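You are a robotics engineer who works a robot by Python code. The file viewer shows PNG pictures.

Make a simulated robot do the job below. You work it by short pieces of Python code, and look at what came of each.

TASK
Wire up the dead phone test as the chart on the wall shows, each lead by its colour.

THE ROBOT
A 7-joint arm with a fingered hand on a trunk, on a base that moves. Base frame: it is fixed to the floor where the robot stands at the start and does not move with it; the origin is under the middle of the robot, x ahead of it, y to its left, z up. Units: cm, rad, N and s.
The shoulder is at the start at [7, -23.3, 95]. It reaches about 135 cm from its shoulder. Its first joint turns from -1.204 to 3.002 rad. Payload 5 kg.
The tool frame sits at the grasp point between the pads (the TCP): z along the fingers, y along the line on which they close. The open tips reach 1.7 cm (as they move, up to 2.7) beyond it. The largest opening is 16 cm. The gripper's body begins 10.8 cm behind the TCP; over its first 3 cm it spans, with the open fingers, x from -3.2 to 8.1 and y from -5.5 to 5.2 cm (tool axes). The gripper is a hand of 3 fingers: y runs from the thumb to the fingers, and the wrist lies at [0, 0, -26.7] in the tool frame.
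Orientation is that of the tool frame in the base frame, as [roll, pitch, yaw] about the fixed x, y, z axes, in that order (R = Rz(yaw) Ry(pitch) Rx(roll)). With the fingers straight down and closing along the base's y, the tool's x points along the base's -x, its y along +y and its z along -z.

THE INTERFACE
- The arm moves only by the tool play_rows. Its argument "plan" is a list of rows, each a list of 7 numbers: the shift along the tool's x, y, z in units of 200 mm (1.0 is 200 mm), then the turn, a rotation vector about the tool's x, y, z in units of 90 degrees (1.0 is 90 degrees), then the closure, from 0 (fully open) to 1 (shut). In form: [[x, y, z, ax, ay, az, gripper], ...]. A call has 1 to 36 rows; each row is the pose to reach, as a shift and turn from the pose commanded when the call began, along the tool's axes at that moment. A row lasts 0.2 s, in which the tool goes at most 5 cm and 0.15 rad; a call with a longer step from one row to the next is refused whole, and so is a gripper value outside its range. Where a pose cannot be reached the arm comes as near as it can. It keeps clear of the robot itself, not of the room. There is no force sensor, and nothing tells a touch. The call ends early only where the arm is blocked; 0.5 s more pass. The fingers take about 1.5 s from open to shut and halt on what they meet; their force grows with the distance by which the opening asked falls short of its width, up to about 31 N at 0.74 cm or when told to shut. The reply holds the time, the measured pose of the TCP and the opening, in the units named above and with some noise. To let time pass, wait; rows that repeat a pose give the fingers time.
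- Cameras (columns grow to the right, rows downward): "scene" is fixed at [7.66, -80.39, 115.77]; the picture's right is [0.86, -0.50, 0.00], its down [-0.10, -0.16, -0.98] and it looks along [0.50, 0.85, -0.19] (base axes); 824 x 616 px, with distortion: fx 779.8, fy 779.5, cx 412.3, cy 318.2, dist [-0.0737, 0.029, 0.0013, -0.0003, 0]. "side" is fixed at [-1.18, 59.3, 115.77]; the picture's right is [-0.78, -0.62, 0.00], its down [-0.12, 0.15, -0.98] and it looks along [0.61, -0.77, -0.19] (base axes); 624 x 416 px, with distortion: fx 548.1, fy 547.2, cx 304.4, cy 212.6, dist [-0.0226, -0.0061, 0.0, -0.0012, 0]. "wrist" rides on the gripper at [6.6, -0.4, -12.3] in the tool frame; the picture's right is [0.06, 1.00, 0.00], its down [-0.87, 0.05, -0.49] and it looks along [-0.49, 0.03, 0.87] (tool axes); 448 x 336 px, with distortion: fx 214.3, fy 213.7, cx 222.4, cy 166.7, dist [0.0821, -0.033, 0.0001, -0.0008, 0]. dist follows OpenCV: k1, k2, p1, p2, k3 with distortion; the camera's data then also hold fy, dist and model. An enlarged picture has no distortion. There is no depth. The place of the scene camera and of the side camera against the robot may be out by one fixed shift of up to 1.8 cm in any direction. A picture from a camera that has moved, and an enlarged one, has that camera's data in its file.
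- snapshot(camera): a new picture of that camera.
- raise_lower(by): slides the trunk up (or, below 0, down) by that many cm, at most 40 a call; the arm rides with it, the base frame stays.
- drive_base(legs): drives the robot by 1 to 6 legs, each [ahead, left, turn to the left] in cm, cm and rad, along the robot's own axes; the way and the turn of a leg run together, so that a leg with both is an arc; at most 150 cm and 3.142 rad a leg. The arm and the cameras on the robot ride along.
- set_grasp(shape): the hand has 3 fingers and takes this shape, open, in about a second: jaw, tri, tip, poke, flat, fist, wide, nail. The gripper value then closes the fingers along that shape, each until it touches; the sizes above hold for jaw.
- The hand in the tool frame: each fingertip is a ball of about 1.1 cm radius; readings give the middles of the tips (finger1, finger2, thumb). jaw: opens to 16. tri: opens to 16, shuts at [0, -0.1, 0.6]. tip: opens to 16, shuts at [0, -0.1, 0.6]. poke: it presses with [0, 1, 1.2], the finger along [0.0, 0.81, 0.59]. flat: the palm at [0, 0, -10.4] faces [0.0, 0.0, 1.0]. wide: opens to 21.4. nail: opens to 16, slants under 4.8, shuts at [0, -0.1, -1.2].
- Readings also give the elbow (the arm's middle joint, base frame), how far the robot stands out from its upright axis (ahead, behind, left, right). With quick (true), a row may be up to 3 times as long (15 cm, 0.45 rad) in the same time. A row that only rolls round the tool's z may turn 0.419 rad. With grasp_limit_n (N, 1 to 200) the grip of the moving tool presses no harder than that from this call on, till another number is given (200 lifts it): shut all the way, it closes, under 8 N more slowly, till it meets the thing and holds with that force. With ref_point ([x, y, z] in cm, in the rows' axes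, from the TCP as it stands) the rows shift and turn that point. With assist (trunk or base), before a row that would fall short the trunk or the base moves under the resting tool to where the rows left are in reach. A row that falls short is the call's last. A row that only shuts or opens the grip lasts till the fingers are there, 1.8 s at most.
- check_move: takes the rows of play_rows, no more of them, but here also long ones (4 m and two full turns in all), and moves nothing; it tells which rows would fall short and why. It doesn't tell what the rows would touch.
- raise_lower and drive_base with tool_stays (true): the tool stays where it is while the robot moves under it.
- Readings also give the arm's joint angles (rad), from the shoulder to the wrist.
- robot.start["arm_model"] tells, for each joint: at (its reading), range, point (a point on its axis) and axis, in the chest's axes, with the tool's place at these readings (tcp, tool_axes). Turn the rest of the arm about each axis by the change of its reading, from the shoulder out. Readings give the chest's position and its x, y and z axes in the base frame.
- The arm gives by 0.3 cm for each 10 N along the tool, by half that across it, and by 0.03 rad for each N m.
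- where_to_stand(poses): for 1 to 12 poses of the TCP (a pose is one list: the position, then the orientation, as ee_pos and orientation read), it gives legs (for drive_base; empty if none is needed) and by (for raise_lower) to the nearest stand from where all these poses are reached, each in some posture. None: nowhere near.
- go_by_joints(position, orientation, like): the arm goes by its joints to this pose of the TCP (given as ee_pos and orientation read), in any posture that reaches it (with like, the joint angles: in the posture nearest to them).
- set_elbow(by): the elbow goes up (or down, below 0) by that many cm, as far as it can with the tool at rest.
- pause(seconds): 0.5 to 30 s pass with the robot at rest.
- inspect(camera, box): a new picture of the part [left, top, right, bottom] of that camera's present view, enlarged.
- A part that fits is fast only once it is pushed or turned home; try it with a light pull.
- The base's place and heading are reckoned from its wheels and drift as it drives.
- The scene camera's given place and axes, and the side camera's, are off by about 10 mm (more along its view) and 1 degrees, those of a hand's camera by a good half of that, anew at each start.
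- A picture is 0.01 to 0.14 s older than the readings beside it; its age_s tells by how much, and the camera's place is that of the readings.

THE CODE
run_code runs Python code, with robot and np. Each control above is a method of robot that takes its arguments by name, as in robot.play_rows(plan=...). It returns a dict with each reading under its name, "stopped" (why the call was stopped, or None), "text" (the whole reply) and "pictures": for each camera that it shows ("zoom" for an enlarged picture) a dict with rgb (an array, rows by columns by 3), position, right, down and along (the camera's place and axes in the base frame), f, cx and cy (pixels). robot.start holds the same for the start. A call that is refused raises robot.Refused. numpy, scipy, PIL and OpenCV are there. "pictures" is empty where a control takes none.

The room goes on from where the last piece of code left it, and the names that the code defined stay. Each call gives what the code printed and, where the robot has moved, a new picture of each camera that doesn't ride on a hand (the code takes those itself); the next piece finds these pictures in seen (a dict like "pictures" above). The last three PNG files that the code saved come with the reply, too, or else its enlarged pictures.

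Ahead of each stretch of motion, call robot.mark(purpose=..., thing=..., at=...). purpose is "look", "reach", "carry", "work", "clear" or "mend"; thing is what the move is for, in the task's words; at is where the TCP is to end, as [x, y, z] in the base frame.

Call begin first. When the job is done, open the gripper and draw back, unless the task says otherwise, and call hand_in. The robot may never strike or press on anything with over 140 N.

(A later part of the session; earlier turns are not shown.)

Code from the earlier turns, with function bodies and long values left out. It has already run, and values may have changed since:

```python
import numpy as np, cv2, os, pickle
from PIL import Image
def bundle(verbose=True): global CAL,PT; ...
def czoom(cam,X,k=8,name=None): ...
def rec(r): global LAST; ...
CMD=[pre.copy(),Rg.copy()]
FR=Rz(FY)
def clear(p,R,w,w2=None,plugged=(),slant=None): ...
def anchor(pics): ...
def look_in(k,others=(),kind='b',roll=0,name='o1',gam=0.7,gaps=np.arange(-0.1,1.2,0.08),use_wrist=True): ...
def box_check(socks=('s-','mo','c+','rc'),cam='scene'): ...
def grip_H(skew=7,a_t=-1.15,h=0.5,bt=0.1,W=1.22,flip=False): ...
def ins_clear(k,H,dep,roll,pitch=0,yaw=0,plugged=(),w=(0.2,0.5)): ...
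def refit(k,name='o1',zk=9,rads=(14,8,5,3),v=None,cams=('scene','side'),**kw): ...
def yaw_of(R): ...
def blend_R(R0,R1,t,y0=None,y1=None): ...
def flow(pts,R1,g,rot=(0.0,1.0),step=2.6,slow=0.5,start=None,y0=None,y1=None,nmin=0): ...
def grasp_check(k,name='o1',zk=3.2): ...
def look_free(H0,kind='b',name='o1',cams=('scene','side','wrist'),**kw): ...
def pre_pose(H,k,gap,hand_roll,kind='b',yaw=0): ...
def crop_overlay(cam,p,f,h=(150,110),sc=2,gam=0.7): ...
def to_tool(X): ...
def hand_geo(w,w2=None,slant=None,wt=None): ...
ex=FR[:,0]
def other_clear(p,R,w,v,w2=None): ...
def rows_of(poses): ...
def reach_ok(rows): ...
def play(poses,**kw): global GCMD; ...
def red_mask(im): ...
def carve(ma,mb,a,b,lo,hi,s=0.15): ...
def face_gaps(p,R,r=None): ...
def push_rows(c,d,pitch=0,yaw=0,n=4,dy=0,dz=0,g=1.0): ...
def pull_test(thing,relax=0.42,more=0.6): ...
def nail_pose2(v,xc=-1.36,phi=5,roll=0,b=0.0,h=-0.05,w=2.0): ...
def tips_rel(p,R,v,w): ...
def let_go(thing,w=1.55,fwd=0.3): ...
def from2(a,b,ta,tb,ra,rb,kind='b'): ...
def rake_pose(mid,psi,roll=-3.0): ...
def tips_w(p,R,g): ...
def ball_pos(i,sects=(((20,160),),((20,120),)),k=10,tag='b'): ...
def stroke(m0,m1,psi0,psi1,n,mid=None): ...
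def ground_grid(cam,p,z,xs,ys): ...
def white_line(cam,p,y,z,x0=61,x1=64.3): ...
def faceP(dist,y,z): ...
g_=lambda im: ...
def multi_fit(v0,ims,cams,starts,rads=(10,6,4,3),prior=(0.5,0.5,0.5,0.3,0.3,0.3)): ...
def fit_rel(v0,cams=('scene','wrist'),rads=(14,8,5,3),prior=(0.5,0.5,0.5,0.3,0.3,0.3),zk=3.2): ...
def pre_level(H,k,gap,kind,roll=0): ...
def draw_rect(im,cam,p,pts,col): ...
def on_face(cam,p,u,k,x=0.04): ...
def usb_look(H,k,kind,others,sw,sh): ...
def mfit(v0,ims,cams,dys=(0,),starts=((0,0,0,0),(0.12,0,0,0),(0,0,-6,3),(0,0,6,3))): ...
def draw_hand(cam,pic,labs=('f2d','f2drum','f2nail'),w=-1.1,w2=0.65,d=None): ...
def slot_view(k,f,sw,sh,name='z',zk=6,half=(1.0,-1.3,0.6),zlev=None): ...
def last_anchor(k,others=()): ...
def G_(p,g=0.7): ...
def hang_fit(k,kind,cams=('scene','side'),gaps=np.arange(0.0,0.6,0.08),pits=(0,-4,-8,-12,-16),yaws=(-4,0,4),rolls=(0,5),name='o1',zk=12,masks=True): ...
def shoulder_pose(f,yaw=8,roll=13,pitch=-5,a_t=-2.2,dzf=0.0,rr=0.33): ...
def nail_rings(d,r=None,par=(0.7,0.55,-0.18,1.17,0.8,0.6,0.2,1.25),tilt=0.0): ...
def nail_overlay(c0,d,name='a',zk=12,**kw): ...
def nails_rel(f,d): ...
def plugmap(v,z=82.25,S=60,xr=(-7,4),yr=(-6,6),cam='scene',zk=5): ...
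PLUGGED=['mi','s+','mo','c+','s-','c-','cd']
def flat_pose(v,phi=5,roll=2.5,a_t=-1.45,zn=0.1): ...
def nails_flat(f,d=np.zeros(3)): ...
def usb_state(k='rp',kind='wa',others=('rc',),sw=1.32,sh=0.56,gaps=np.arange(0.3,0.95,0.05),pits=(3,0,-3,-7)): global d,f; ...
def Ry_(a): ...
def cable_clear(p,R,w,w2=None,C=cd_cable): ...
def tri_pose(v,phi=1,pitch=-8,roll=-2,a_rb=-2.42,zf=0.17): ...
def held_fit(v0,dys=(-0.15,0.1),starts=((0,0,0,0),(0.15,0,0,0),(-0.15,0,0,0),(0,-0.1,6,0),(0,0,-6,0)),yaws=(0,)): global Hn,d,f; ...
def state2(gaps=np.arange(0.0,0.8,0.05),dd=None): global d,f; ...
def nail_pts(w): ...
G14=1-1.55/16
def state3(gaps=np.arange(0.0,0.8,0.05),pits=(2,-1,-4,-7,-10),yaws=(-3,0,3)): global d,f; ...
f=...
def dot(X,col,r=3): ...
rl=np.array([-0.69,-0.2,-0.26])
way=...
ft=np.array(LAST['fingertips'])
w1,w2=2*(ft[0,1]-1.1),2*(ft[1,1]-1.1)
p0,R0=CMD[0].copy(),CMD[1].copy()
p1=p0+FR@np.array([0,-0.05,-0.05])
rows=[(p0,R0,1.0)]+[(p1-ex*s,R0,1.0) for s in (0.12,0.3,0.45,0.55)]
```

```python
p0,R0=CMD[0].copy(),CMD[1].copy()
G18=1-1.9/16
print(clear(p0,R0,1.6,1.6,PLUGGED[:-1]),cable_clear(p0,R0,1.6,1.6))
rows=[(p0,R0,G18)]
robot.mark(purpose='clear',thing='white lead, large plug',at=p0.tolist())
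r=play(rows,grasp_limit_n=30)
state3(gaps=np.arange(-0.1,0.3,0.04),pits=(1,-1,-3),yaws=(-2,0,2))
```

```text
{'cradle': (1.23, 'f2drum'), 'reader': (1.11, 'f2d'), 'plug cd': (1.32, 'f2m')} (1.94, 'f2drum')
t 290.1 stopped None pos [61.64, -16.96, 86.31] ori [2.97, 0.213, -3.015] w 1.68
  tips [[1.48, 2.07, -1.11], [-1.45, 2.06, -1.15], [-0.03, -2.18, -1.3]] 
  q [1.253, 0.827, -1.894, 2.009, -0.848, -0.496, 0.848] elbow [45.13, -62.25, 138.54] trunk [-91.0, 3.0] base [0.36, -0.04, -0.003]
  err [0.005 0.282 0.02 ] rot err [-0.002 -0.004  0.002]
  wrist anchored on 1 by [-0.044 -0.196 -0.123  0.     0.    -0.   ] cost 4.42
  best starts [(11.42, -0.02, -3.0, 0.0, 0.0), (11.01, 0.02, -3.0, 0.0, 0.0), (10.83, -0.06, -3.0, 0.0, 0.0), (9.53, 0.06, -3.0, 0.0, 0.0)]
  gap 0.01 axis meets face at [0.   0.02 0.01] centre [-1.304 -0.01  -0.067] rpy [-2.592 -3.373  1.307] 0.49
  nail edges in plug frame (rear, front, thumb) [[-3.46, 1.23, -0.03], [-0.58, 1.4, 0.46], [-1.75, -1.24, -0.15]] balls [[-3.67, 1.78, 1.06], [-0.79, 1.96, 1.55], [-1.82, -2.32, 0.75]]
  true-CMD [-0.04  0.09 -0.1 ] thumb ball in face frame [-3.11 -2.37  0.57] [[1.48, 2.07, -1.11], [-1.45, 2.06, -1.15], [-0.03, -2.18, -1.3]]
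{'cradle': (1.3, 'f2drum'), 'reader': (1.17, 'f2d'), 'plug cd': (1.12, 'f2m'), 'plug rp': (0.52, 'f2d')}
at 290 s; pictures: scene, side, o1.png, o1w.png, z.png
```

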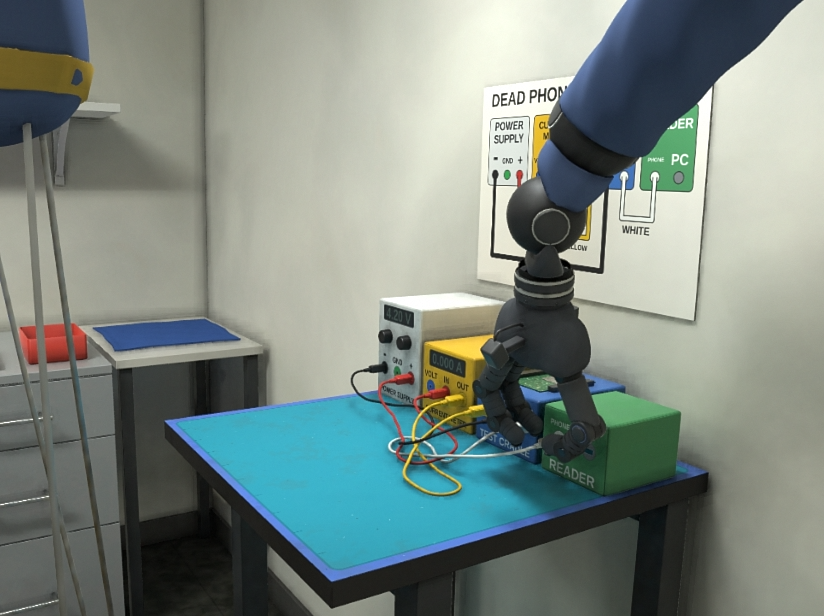

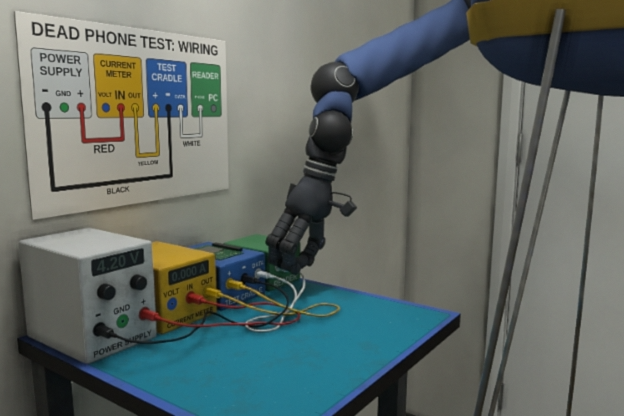

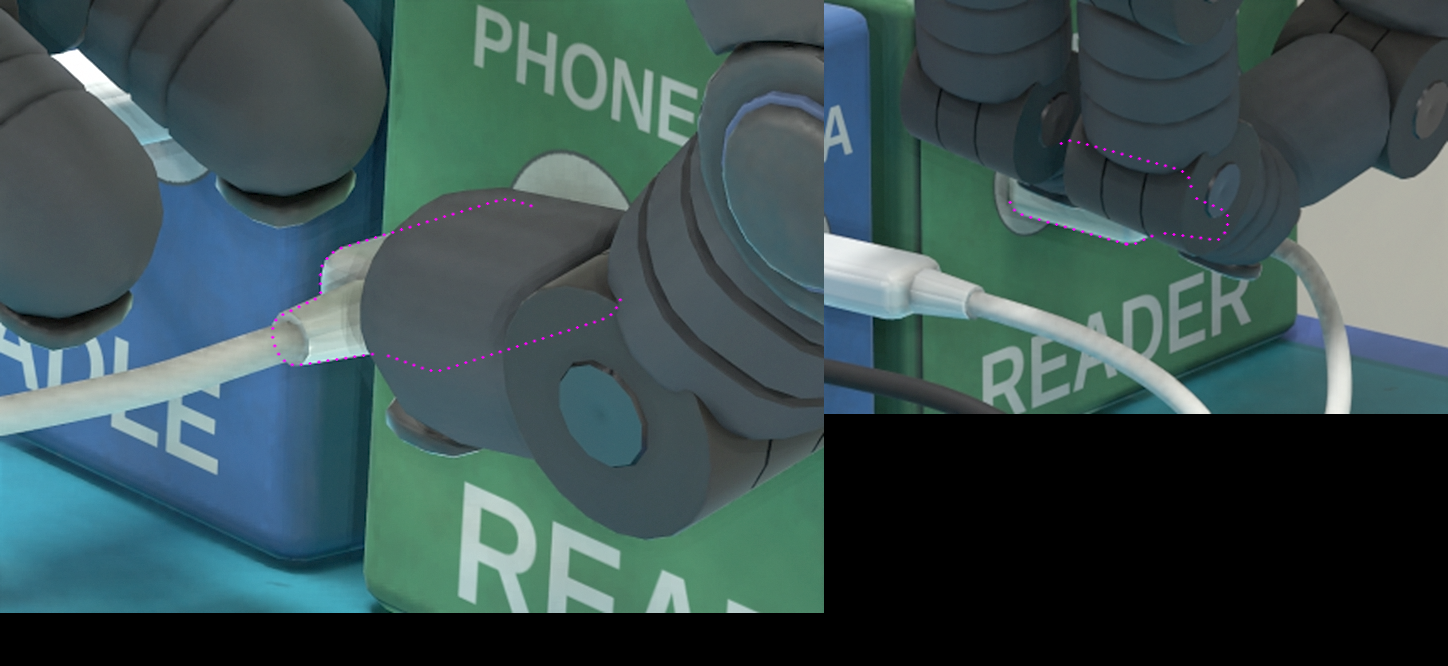

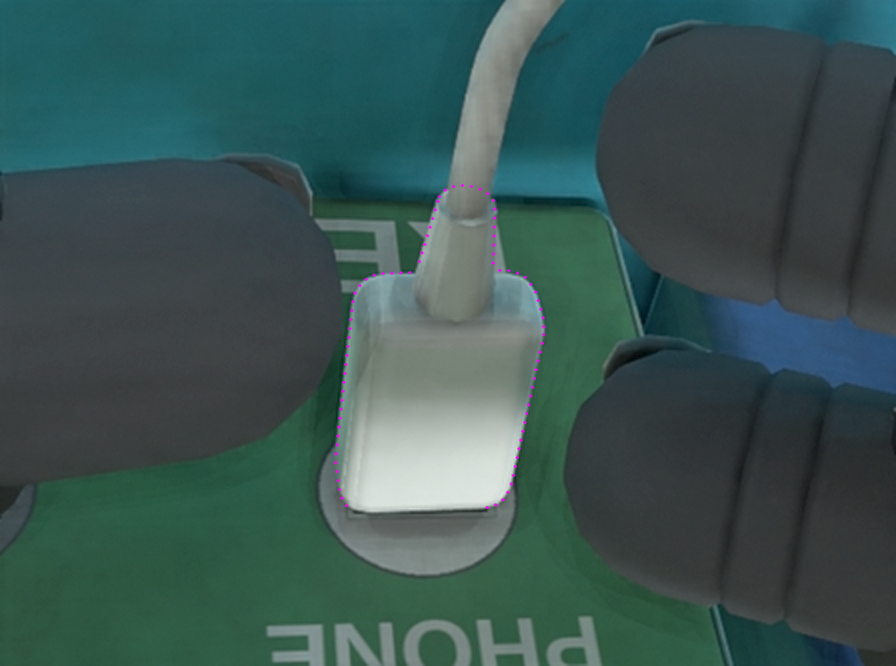

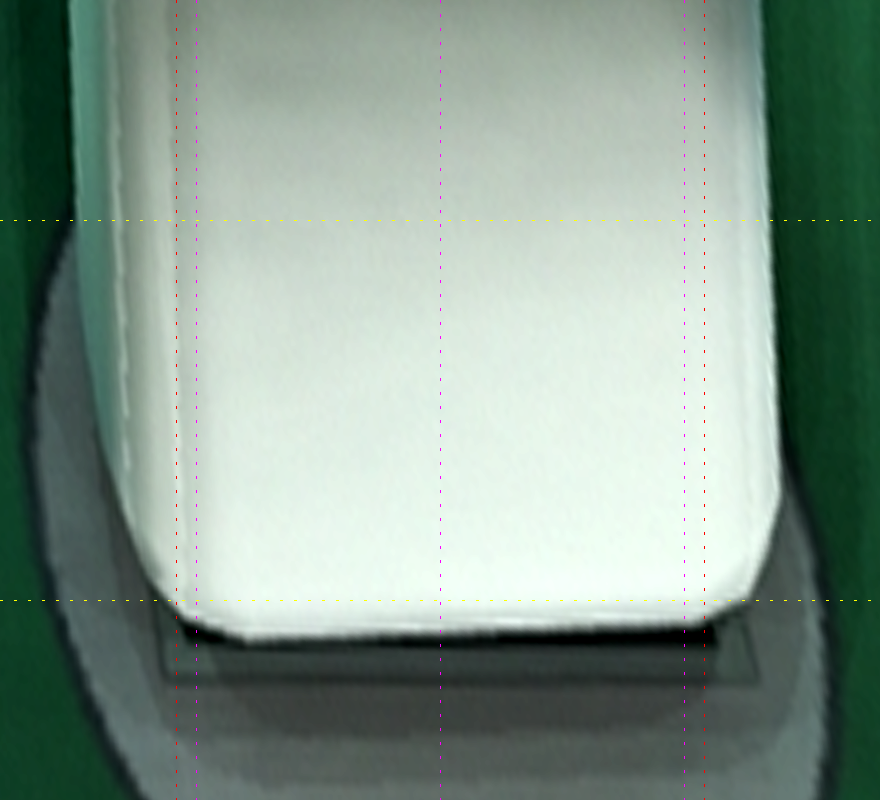

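```python
p0,R0=CMD[0].copy(),CMD[1].copy()
b0=np.array([-3.07,-2.46,0.67])
way=[(-3.45,-2.35,0.6),(-3.7,-2.05,0.56),(-3.7,-1.76,0.55),(-3.5,-1.66,0.58),(-3.3,-1.6,0.68),(-3.05,-1.52,0.84),(-2.8,-1.44,0.98)]
rows=[(p0+FR@(np.array(w)-b0),R0,G18) for w in way]
ft=np.array(LAST['fingertips']);w1,w2=2*(ft[0,1]-1.1),2*(ft[1,1]-1.1)
cl=[(clear(p,R0,w1,w2,PLUGGED[:-1]),cable_clear(p,R0,w1,w2)) for p,_,_ in rows]
for c_ in cl: print(c_)
assert min(min(v[0] for v in c_[0].values()) for c_ in cl)>0.3 and min(c_[1][0] for c_ in cl)>0.3
robot.mark(purpose='mend',thing='white lead, large plug',at=rows[-1][0].tolist())
r=play(rows)
state3(gaps=np.arange(-0.1,0.2,0.04),pits=(3,1,-1,-3),yaws=(-2,0,2))
```

```text
({'plug cd': (1.18, 'f2m')}, (1.78, 'f2drum'))
({'plug cd': (1.08, 'f2m')}, (1.65, 'f2drum'))
({'plug cd': (0.97, 'f2d')}, (1.53, 'f2drum'))
({'plug cd': (0.92, 'f2d')}, (1.47, 'f2drum'))
({'cradle': (1.47, 'f2drum'), 'reader': (1.36, 'f2d'), 'plug cd': (0.96, 'f2d')}, (1.5, 'f2drum'))
({'cradle': (1.22, 'f2drum'), 'reader': (1.11, 'f2d'), 'plug cd': (1.05, 'f2d')}, (1.56, 'f1m'))
({'cradle': (0.97, 'f2drum'), 'reader': (0.86, 'f2d'), 'plug cd': (1.14, 'f2d')}, (1.59, 'f1m'))
t 291.8 stopped None pos [61.44, -16.11, 86.47] ori [2.972, 0.207, -3.018] w 1.72
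  tips [[1.48, 2.07, -1.11], [-1.45, 2.06, -1.15], [-0.07, -2.22, -1.27]] 
  q [1.264, 0.808, -1.902, 2.014, -0.857, -0.499, 0.88] elbow [46.04, -61.66, 138.46] trunk [-91.0, 3.0] base [0.35, -0.04, -0.003]
  err [-0.427  0.102 -0.13 ] rot err [-0.005  0.002 -0.002]
  wrist anchored on 1 by [-0.035 -0.131 -0.073  0.     0.    -0.   ] cost 1.89
  best starts [(9.97, -0.1, -1.0, -2.0, 0.0), (9.86, -0.06, -1.0, -2.0, 0.0), (9.7, 0.06, 3.0, 0.0, 0.0), (9.57, 0.02, 3.0, 0.0, 0.0)]
  gap -0.08 axis meets face at [ 0.    0.05 -0.03] centre [-1.223  0.054 -0.023] rpy [-0.343  0.388 -0.328] 0.49
  nail edges in plug frame (rear, front, thumb) [[-3.73, 1.99, -0.08], [-0.89, 2.24, 0.57], [-1.9, -0.46, -0.12]] balls [[-4.02, 2.54, 0.99], [-1.17, 2.79, 1.65], [-1.99, -1.54, 0.77]]
  true-CMD [-0.46 -0.01 -0.2 ] thumb ball in face frame [-3.22 -1.48  0.76] [[1.48, 2.07, -1.11], [-1.45, 2.06, -1.15], [-0.07, -2.22, -1.27]]
{'cradle': (1.43, 'f2drum'), 'reader': (1.32, 'f2d'), 'plug cd': (0.94, 'f2d'), 'plug rp': (-0.04, 'td')}
at 292 s; pictures: scene, side, o1.png, o1w.png, z.png
```

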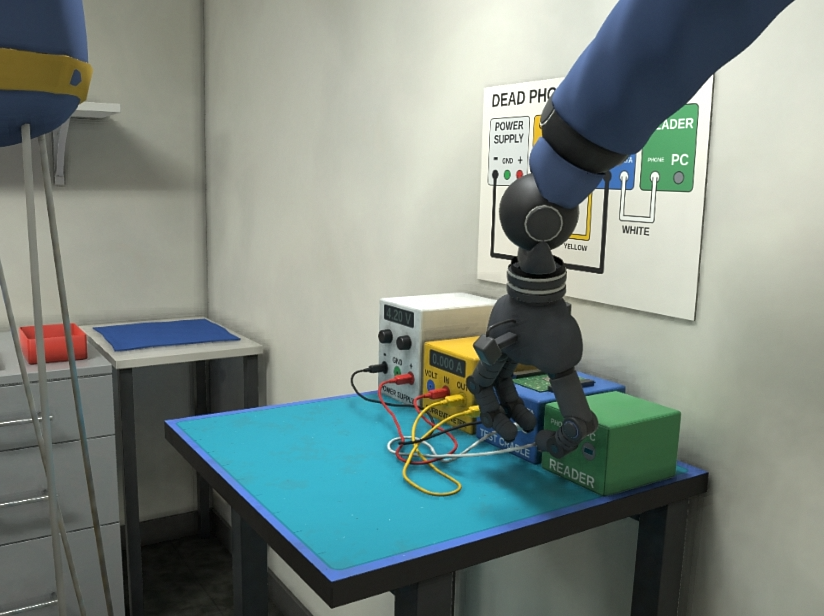

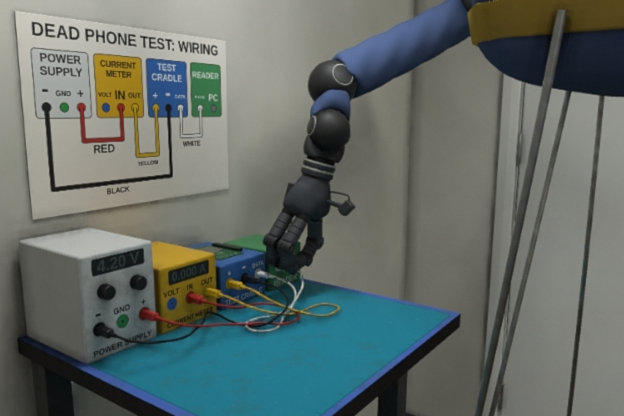

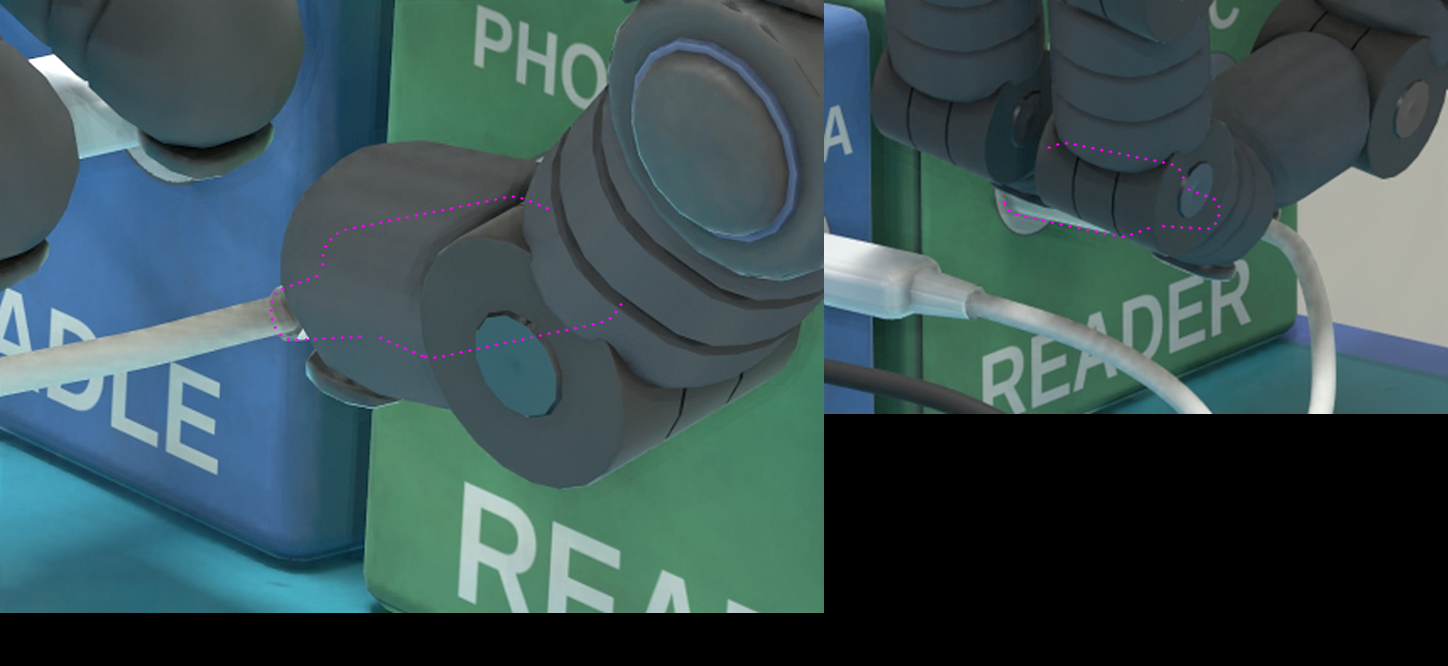

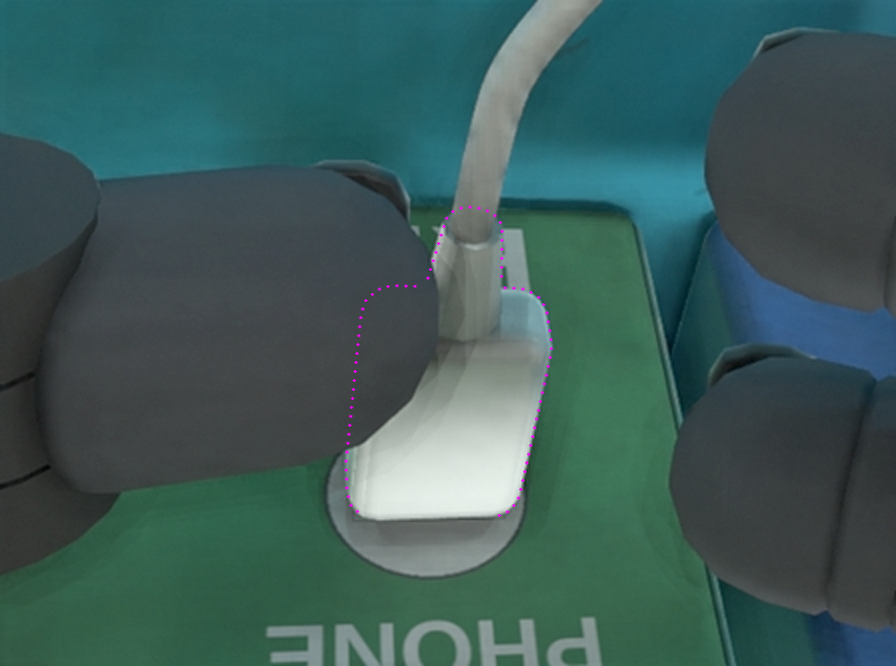

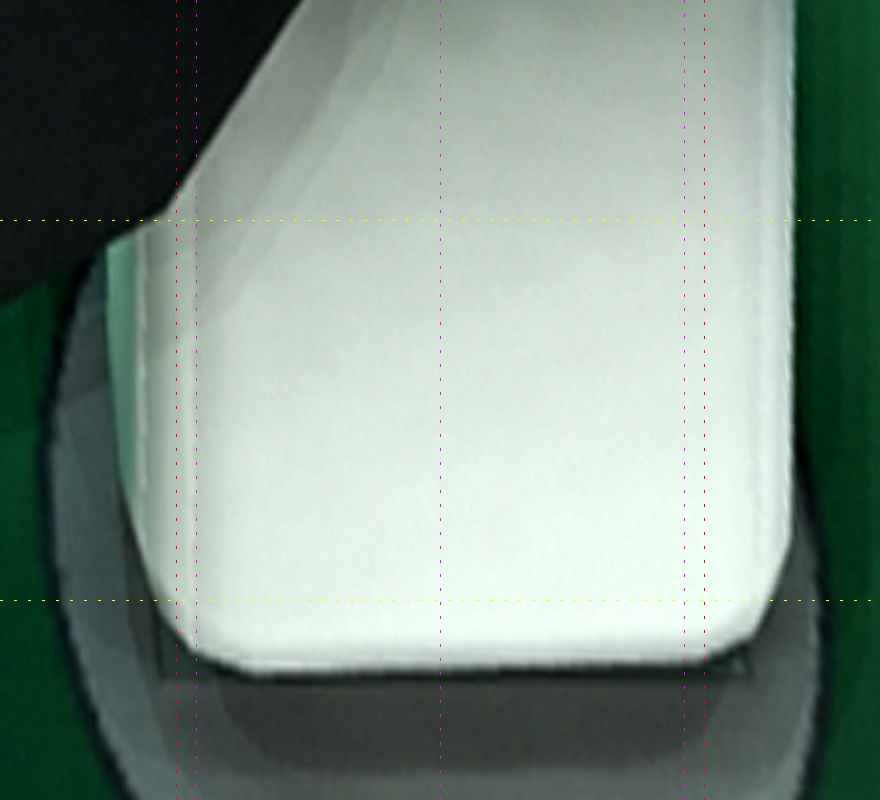

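```python
p0,R0=CMD[0].copy(),CMD[1].copy()
way=[(-0.4,-0.08,-0.12),(-0.75,-0.35,-0.16),(-1.0,-0.75,0.0),(-1.25,-0.9,0.7),(-1.7,-0.95,2.0),(-2.5,-1.0,4.0),(-3.8,-1.1,6.5),(-5.5,-1.3,9.2),(-7.5,-1.5,11.8),(-9.5,-1.7,14.0),(-11.2,-1.85,15.7),(-12.4,-1.95,16.7),(-13,-2,17.2)]
gs=[G18]*6+[0.8,0.66,0.5,0.34,0.18,0.06,0.0]
rows=[(p0+FR@np.array(w),R0,g) for w,g in zip(way,gs)]
for (p,R,g) in rows[2:]:
    w=(1-g)*16;print((p).round(1),clear(p,R,w,w,PLUGGED),cable_clear(p,R,w,w))
print(robot.check_move(plan=rows_of(rows))['text'])
robot.mark(purpose='clear',thing='white lead',at=rows[-1][0].tolist())
r=play(rows)
```

```text
[ 60.9 -17.   86.6] {'plug rp': (0.84, 'td')} (2.1, 'f2drum')
[ 60.7 -17.2  87.3] {'plug rp': (1.13, 'tnail')} (2.81, 'f2m')
[ 60.2 -17.2  88.6] {} (4.06, 'f2m')
[ 59.4 -17.3  90.6] {} (5.93, 'f2d')
[ 58.1 -17.5  93.1] {} (8.17, 'f2nail')
[ 56.4 -17.7  95.8] {} (10.84, 'f2nail')
[ 54.4 -18.   98.4] {} (13.87, 'f2nail')
[ 52.4 -18.3 100.6] {} (16.79, 'f2nail')
[ 50.7 -18.5 102.3] {} (19.27, 'f2nail')
[ 49.5 -18.6 103.3] {} (20.9, 'f2nail')
[ 48.9 -18.7 103.8] {} (21.72, 'f2nail')
every row is in reach
fingertips at the last pose, as now bent (base frame): [[46.9, -17.0, 104.8], [49.8, -16.6, 105.5], [49.0, -20.9, 104.6]]
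t 294.9 stopped None pos [49.03, -18.46, 103.64] ori [2.971, 0.213, -3.017] w 11.52
  tips [[1.48, 7.04, 0.73], [-1.54, 7.05, 0.71], [-0.06, -7.25, 0.53]] 
  q [1.464, 0.949, -1.868, 2.466, -1.136, -0.503, 1.251] elbow [42.34, -66.68, 147.38] trunk [-91.0, 3.0] base [0.36, -0.04, -0.003]
  err [ 0.08  0.23 -0.16] rot err [-0.003 -0.004 -0.   ]
at 295 s; pictures: scene, side
```

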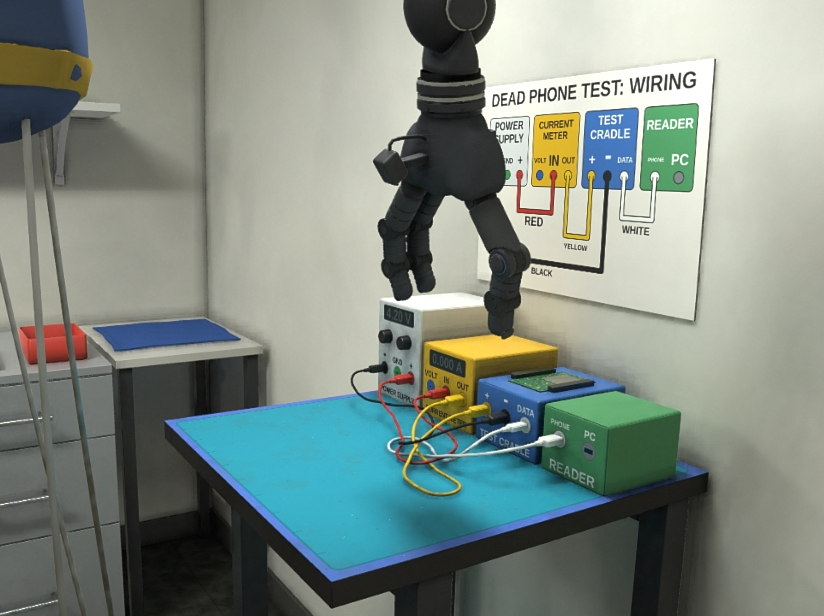

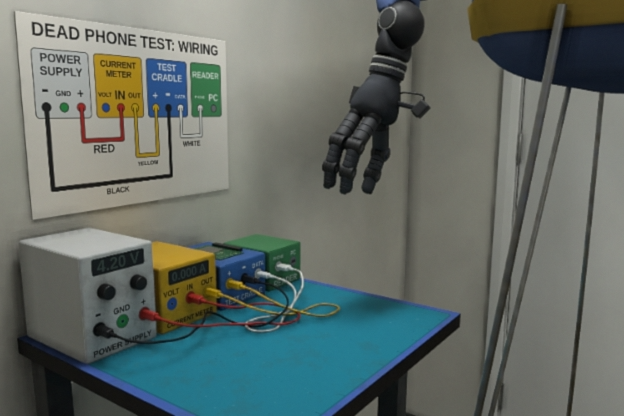

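```python
for k,kind in (('s-','b'),('s+','b'),('mi','b'),('mo','b'),('c+','b'),('c-','b'),('cd','wc'),('rp','wa')):
    print(k);look_in(k,(),kind,use_wrist=False,gaps=np.arange(-0.1,0.7,0.08))
box_check(('s-','sg','mv','mo','rc'))
a=robot.inspect(camera='scene',box=[330,280,690,520])['pictures']['zoom']['rgb']
b=robot.inspect(camera='side',box=[10,215,350,375])['pictures']['zoom']['rgb']
c=robot.inspect(camera='side',box=[10,0,250,225])['pictures']['zoom']['rgb']
g=lambda im:np.clip(255*(im/255.)**0.75,0,255).astype(np.uint8)
Image.fromarray(g(a)).save('f1.png');Image.fromarray(g(b)).save('f2.png');Image.fromarray(g(c)).save('f3.png')
```

```text
s-
  best starts [(np.float64(11.1), np.float64(-0.02), 0, 0), (np.float64(10.2), np.float64(0.06), 0, 0), (np.float64(10.1), np.float64(-0.02), 0, 2), (np.float64(10.0), np.float64(-0.1), 0, 0)]
  gap between body and face -0.03 centre [-1.266 -0.007 -0.02 ] rpy [-11.43   -0.532   0.143] 0.64
s+
  best starts [(np.float64(10.5), np.float64(-0.02), 0, 0), (np.float64(10.4), np.float64(-0.02), 0, 2), (np.float64(10.1), np.float64(-0.1), 0, 2), (np.float64(9.8), np.float64(-0.1), 0, 0)]
  gap between body and face -0.03 centre [-1.274 -0.025 -0.019] rpy [19.249  0.04   0.23 ] 0.53
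mi
  best starts [(np.float64(11.7), np.float64(-0.02), 0, 0), (np.float64(10.9), np.float64(-0.1), 0, 0), (np.float64(10.7), np.float64(-0.02), 0, -2), (np.float64(10.6), np.float64(0.06), 0, 0)]
  gap between body and face -0.03 centre [-1.275  0.013 -0.009] rpy [-9.015  0.036 -0.037] 0.34
mo
  best starts [(np.float64(11.0), np.float64(-0.02), 0, 0), (np.float64(10.8), np.float64(0.06), 0, 0), (np.float64(10.5), np.float64(0.06), 0, 2), (np.float64(10.4), np.float64(-0.02), 0, 2)]
  gap between body and face -0.01 centre [-1.288  0.    -0.03 ] rpy [14.421 -0.237 -0.006] 0.44
c+
  best starts [(np.float64(13.0), np.float64(-0.02), 0, 0), (np.float64(12.6), np.float64(0.06), 0, 0), (np.float64(12.3), np.float64(-0.02), 0, 2), (np.float64(12.2), np.float64(0.06), 0, 2)]
  gap between body and face 0.00 centre [-1.305 -0.003 -0.019] rpy [ 5.578 -0.271  0.211] 0.55
c-
  best starts [(np.float64(9.4), np.float64(-0.02), 0, 2), (np.float64(9.2), np.float64(-0.1), -2.5, -2), (np.float64(9.2), np.float64(0.06), 0, 2), (np.float64(9.0), np.float64(-0.02), -2.5, -2)]
  gap between body and face -0.01 centre [-1.292 -0.061  0.001] rpy [ 3.233 -1.341 -0.349] 0.6
cd
  best starts [(np.float64(13.2), np.float64(-0.02), 0, 2), (np.float64(13.0), np.float64(0.06), 0, 2), (np.float64(12.6), np.float64(-0.02), 0, 0), (np.float64(12.6), np.float64(0.06), 0, 0)]
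  gap between body and face 0.03 centre [-1.327 -0.021 -0.009] rpy [-3.242 -0.268  1.407] 0.52
rp
  best starts [(np.float64(12.7), np.float64(-0.1), 0, -2), (np.float64(12.6), np.float64(-0.02), 0, -2), (np.float64(11.6), np.float64(0.06), 0, -2), (np.float64(11.2), np.float64(-0.1), 0, 0)]
  gap between body and face -0.02 centre [-1.279  0.021  0.022] rpy [-2.124  0.641  0.012] 0.26
   s- [ 0.1 -0.4]   sg [0.2 0. ]   mv [-0.3 -0.5]   mo [0.1 2.9]   rc [-0.6  0.4]
at 295 s; pictures: f1.png, f2.png, f3.png
```

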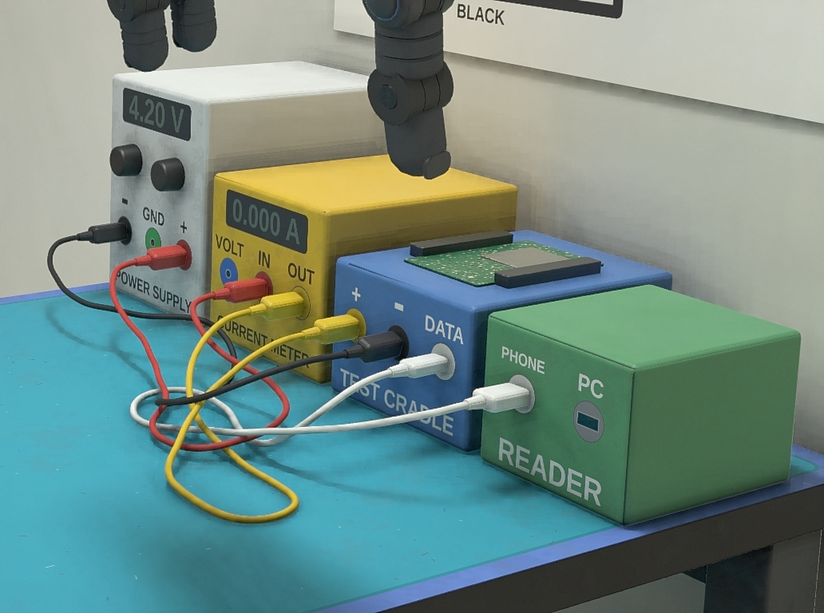

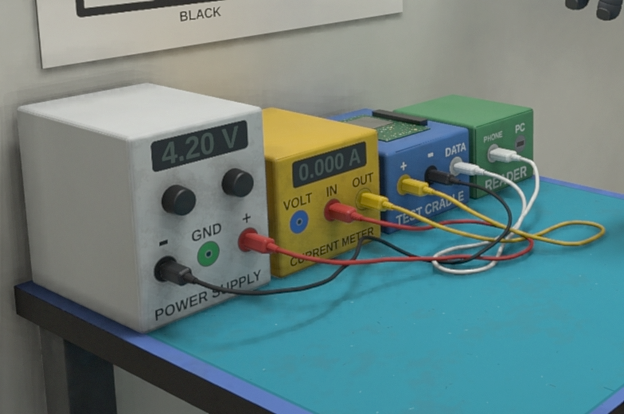

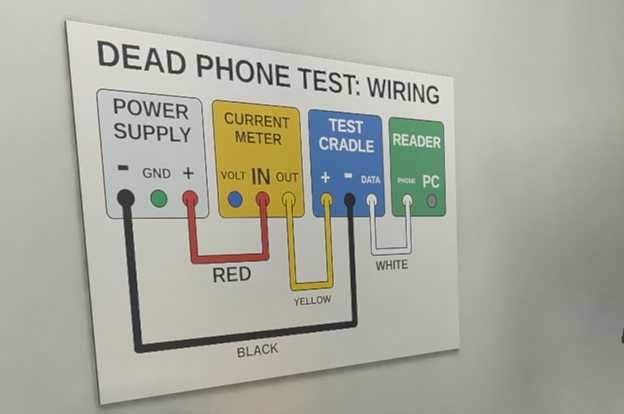

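```python
f1=hang_fit('cd','wc',cams=('scene','side'),gaps=np.arange(-0.1,0.25,0.04),pits=(2,0,-2),yaws=(-2,0,2,4),rolls=(0,),name='o1',zk=12)
ims=[G_(czoom('scene',PT[k]-ex*1.0,16)) for k in ('cd','rp')]
Image.fromarray(np.hstack(ims)).save('a.png')
print(robot.snapshot(camera='wrist')['text'])
```

```text
best starts [(13.01, 0.02, 0.0, 2.0, 0.0), (12.86, -0.02, 0.0, 2.0, 0.0), (12.6, 0.06, 0.0, 2.0, 0.0), (12.5, -0.06, 0.0, 2.0, 0.0)]
  gap 0.03 axis meets face at [ 0. -0.  0.] centre [-1.33  -0.026 -0.005] rpy [-3.473 -0.388  1.107] 0.58
taken
at 295 s; pictures: o1.png, a.png
```

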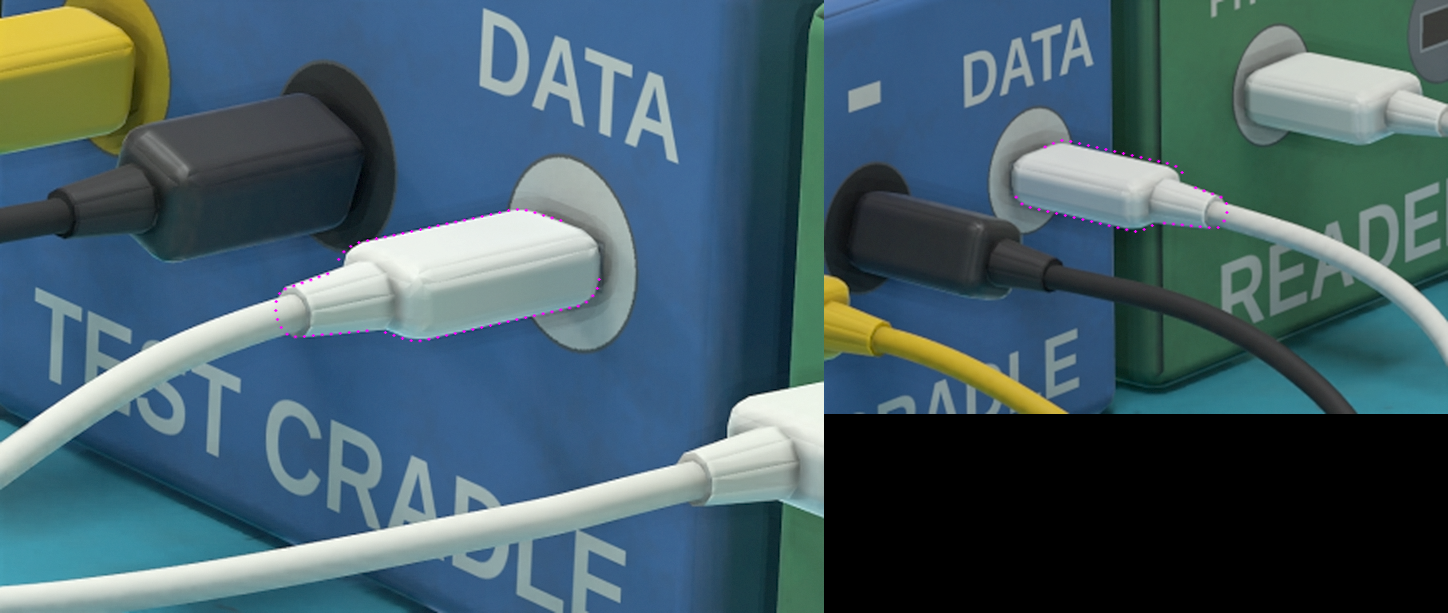

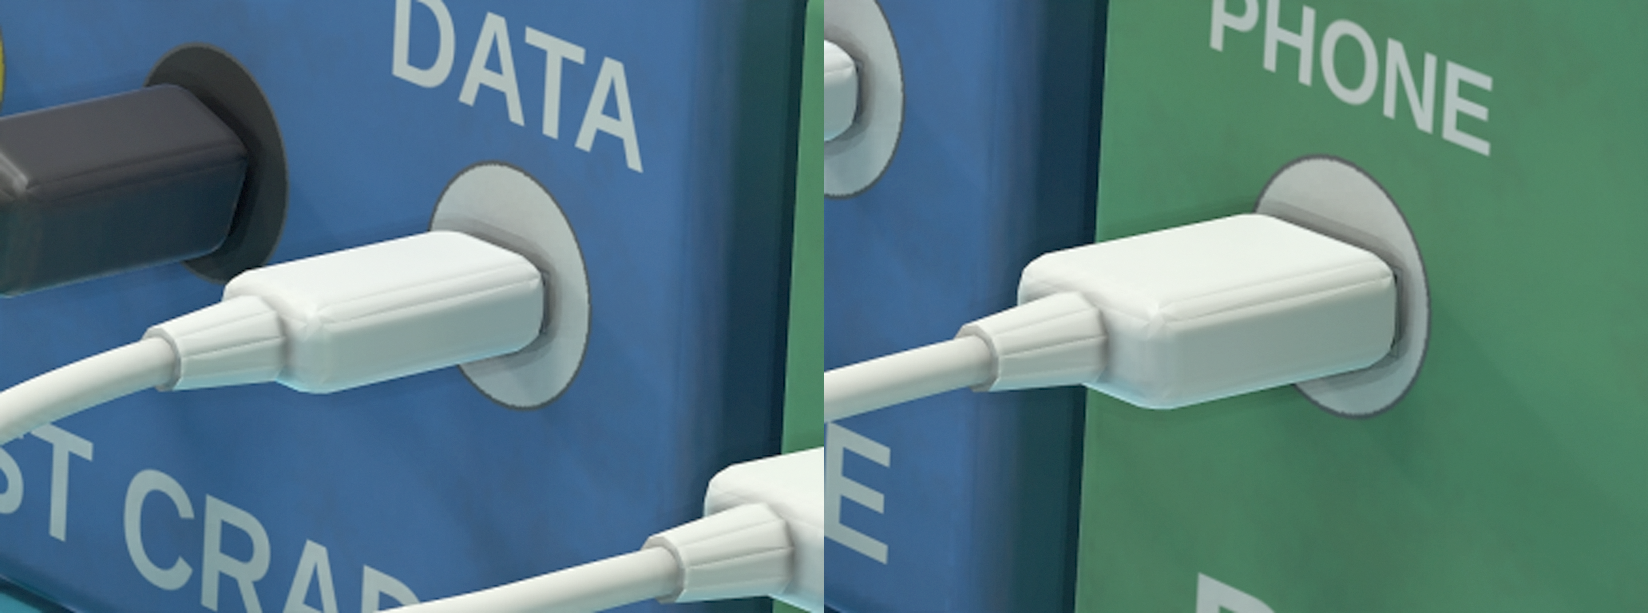

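Request:
hand_in()

```text
Handed in.
```

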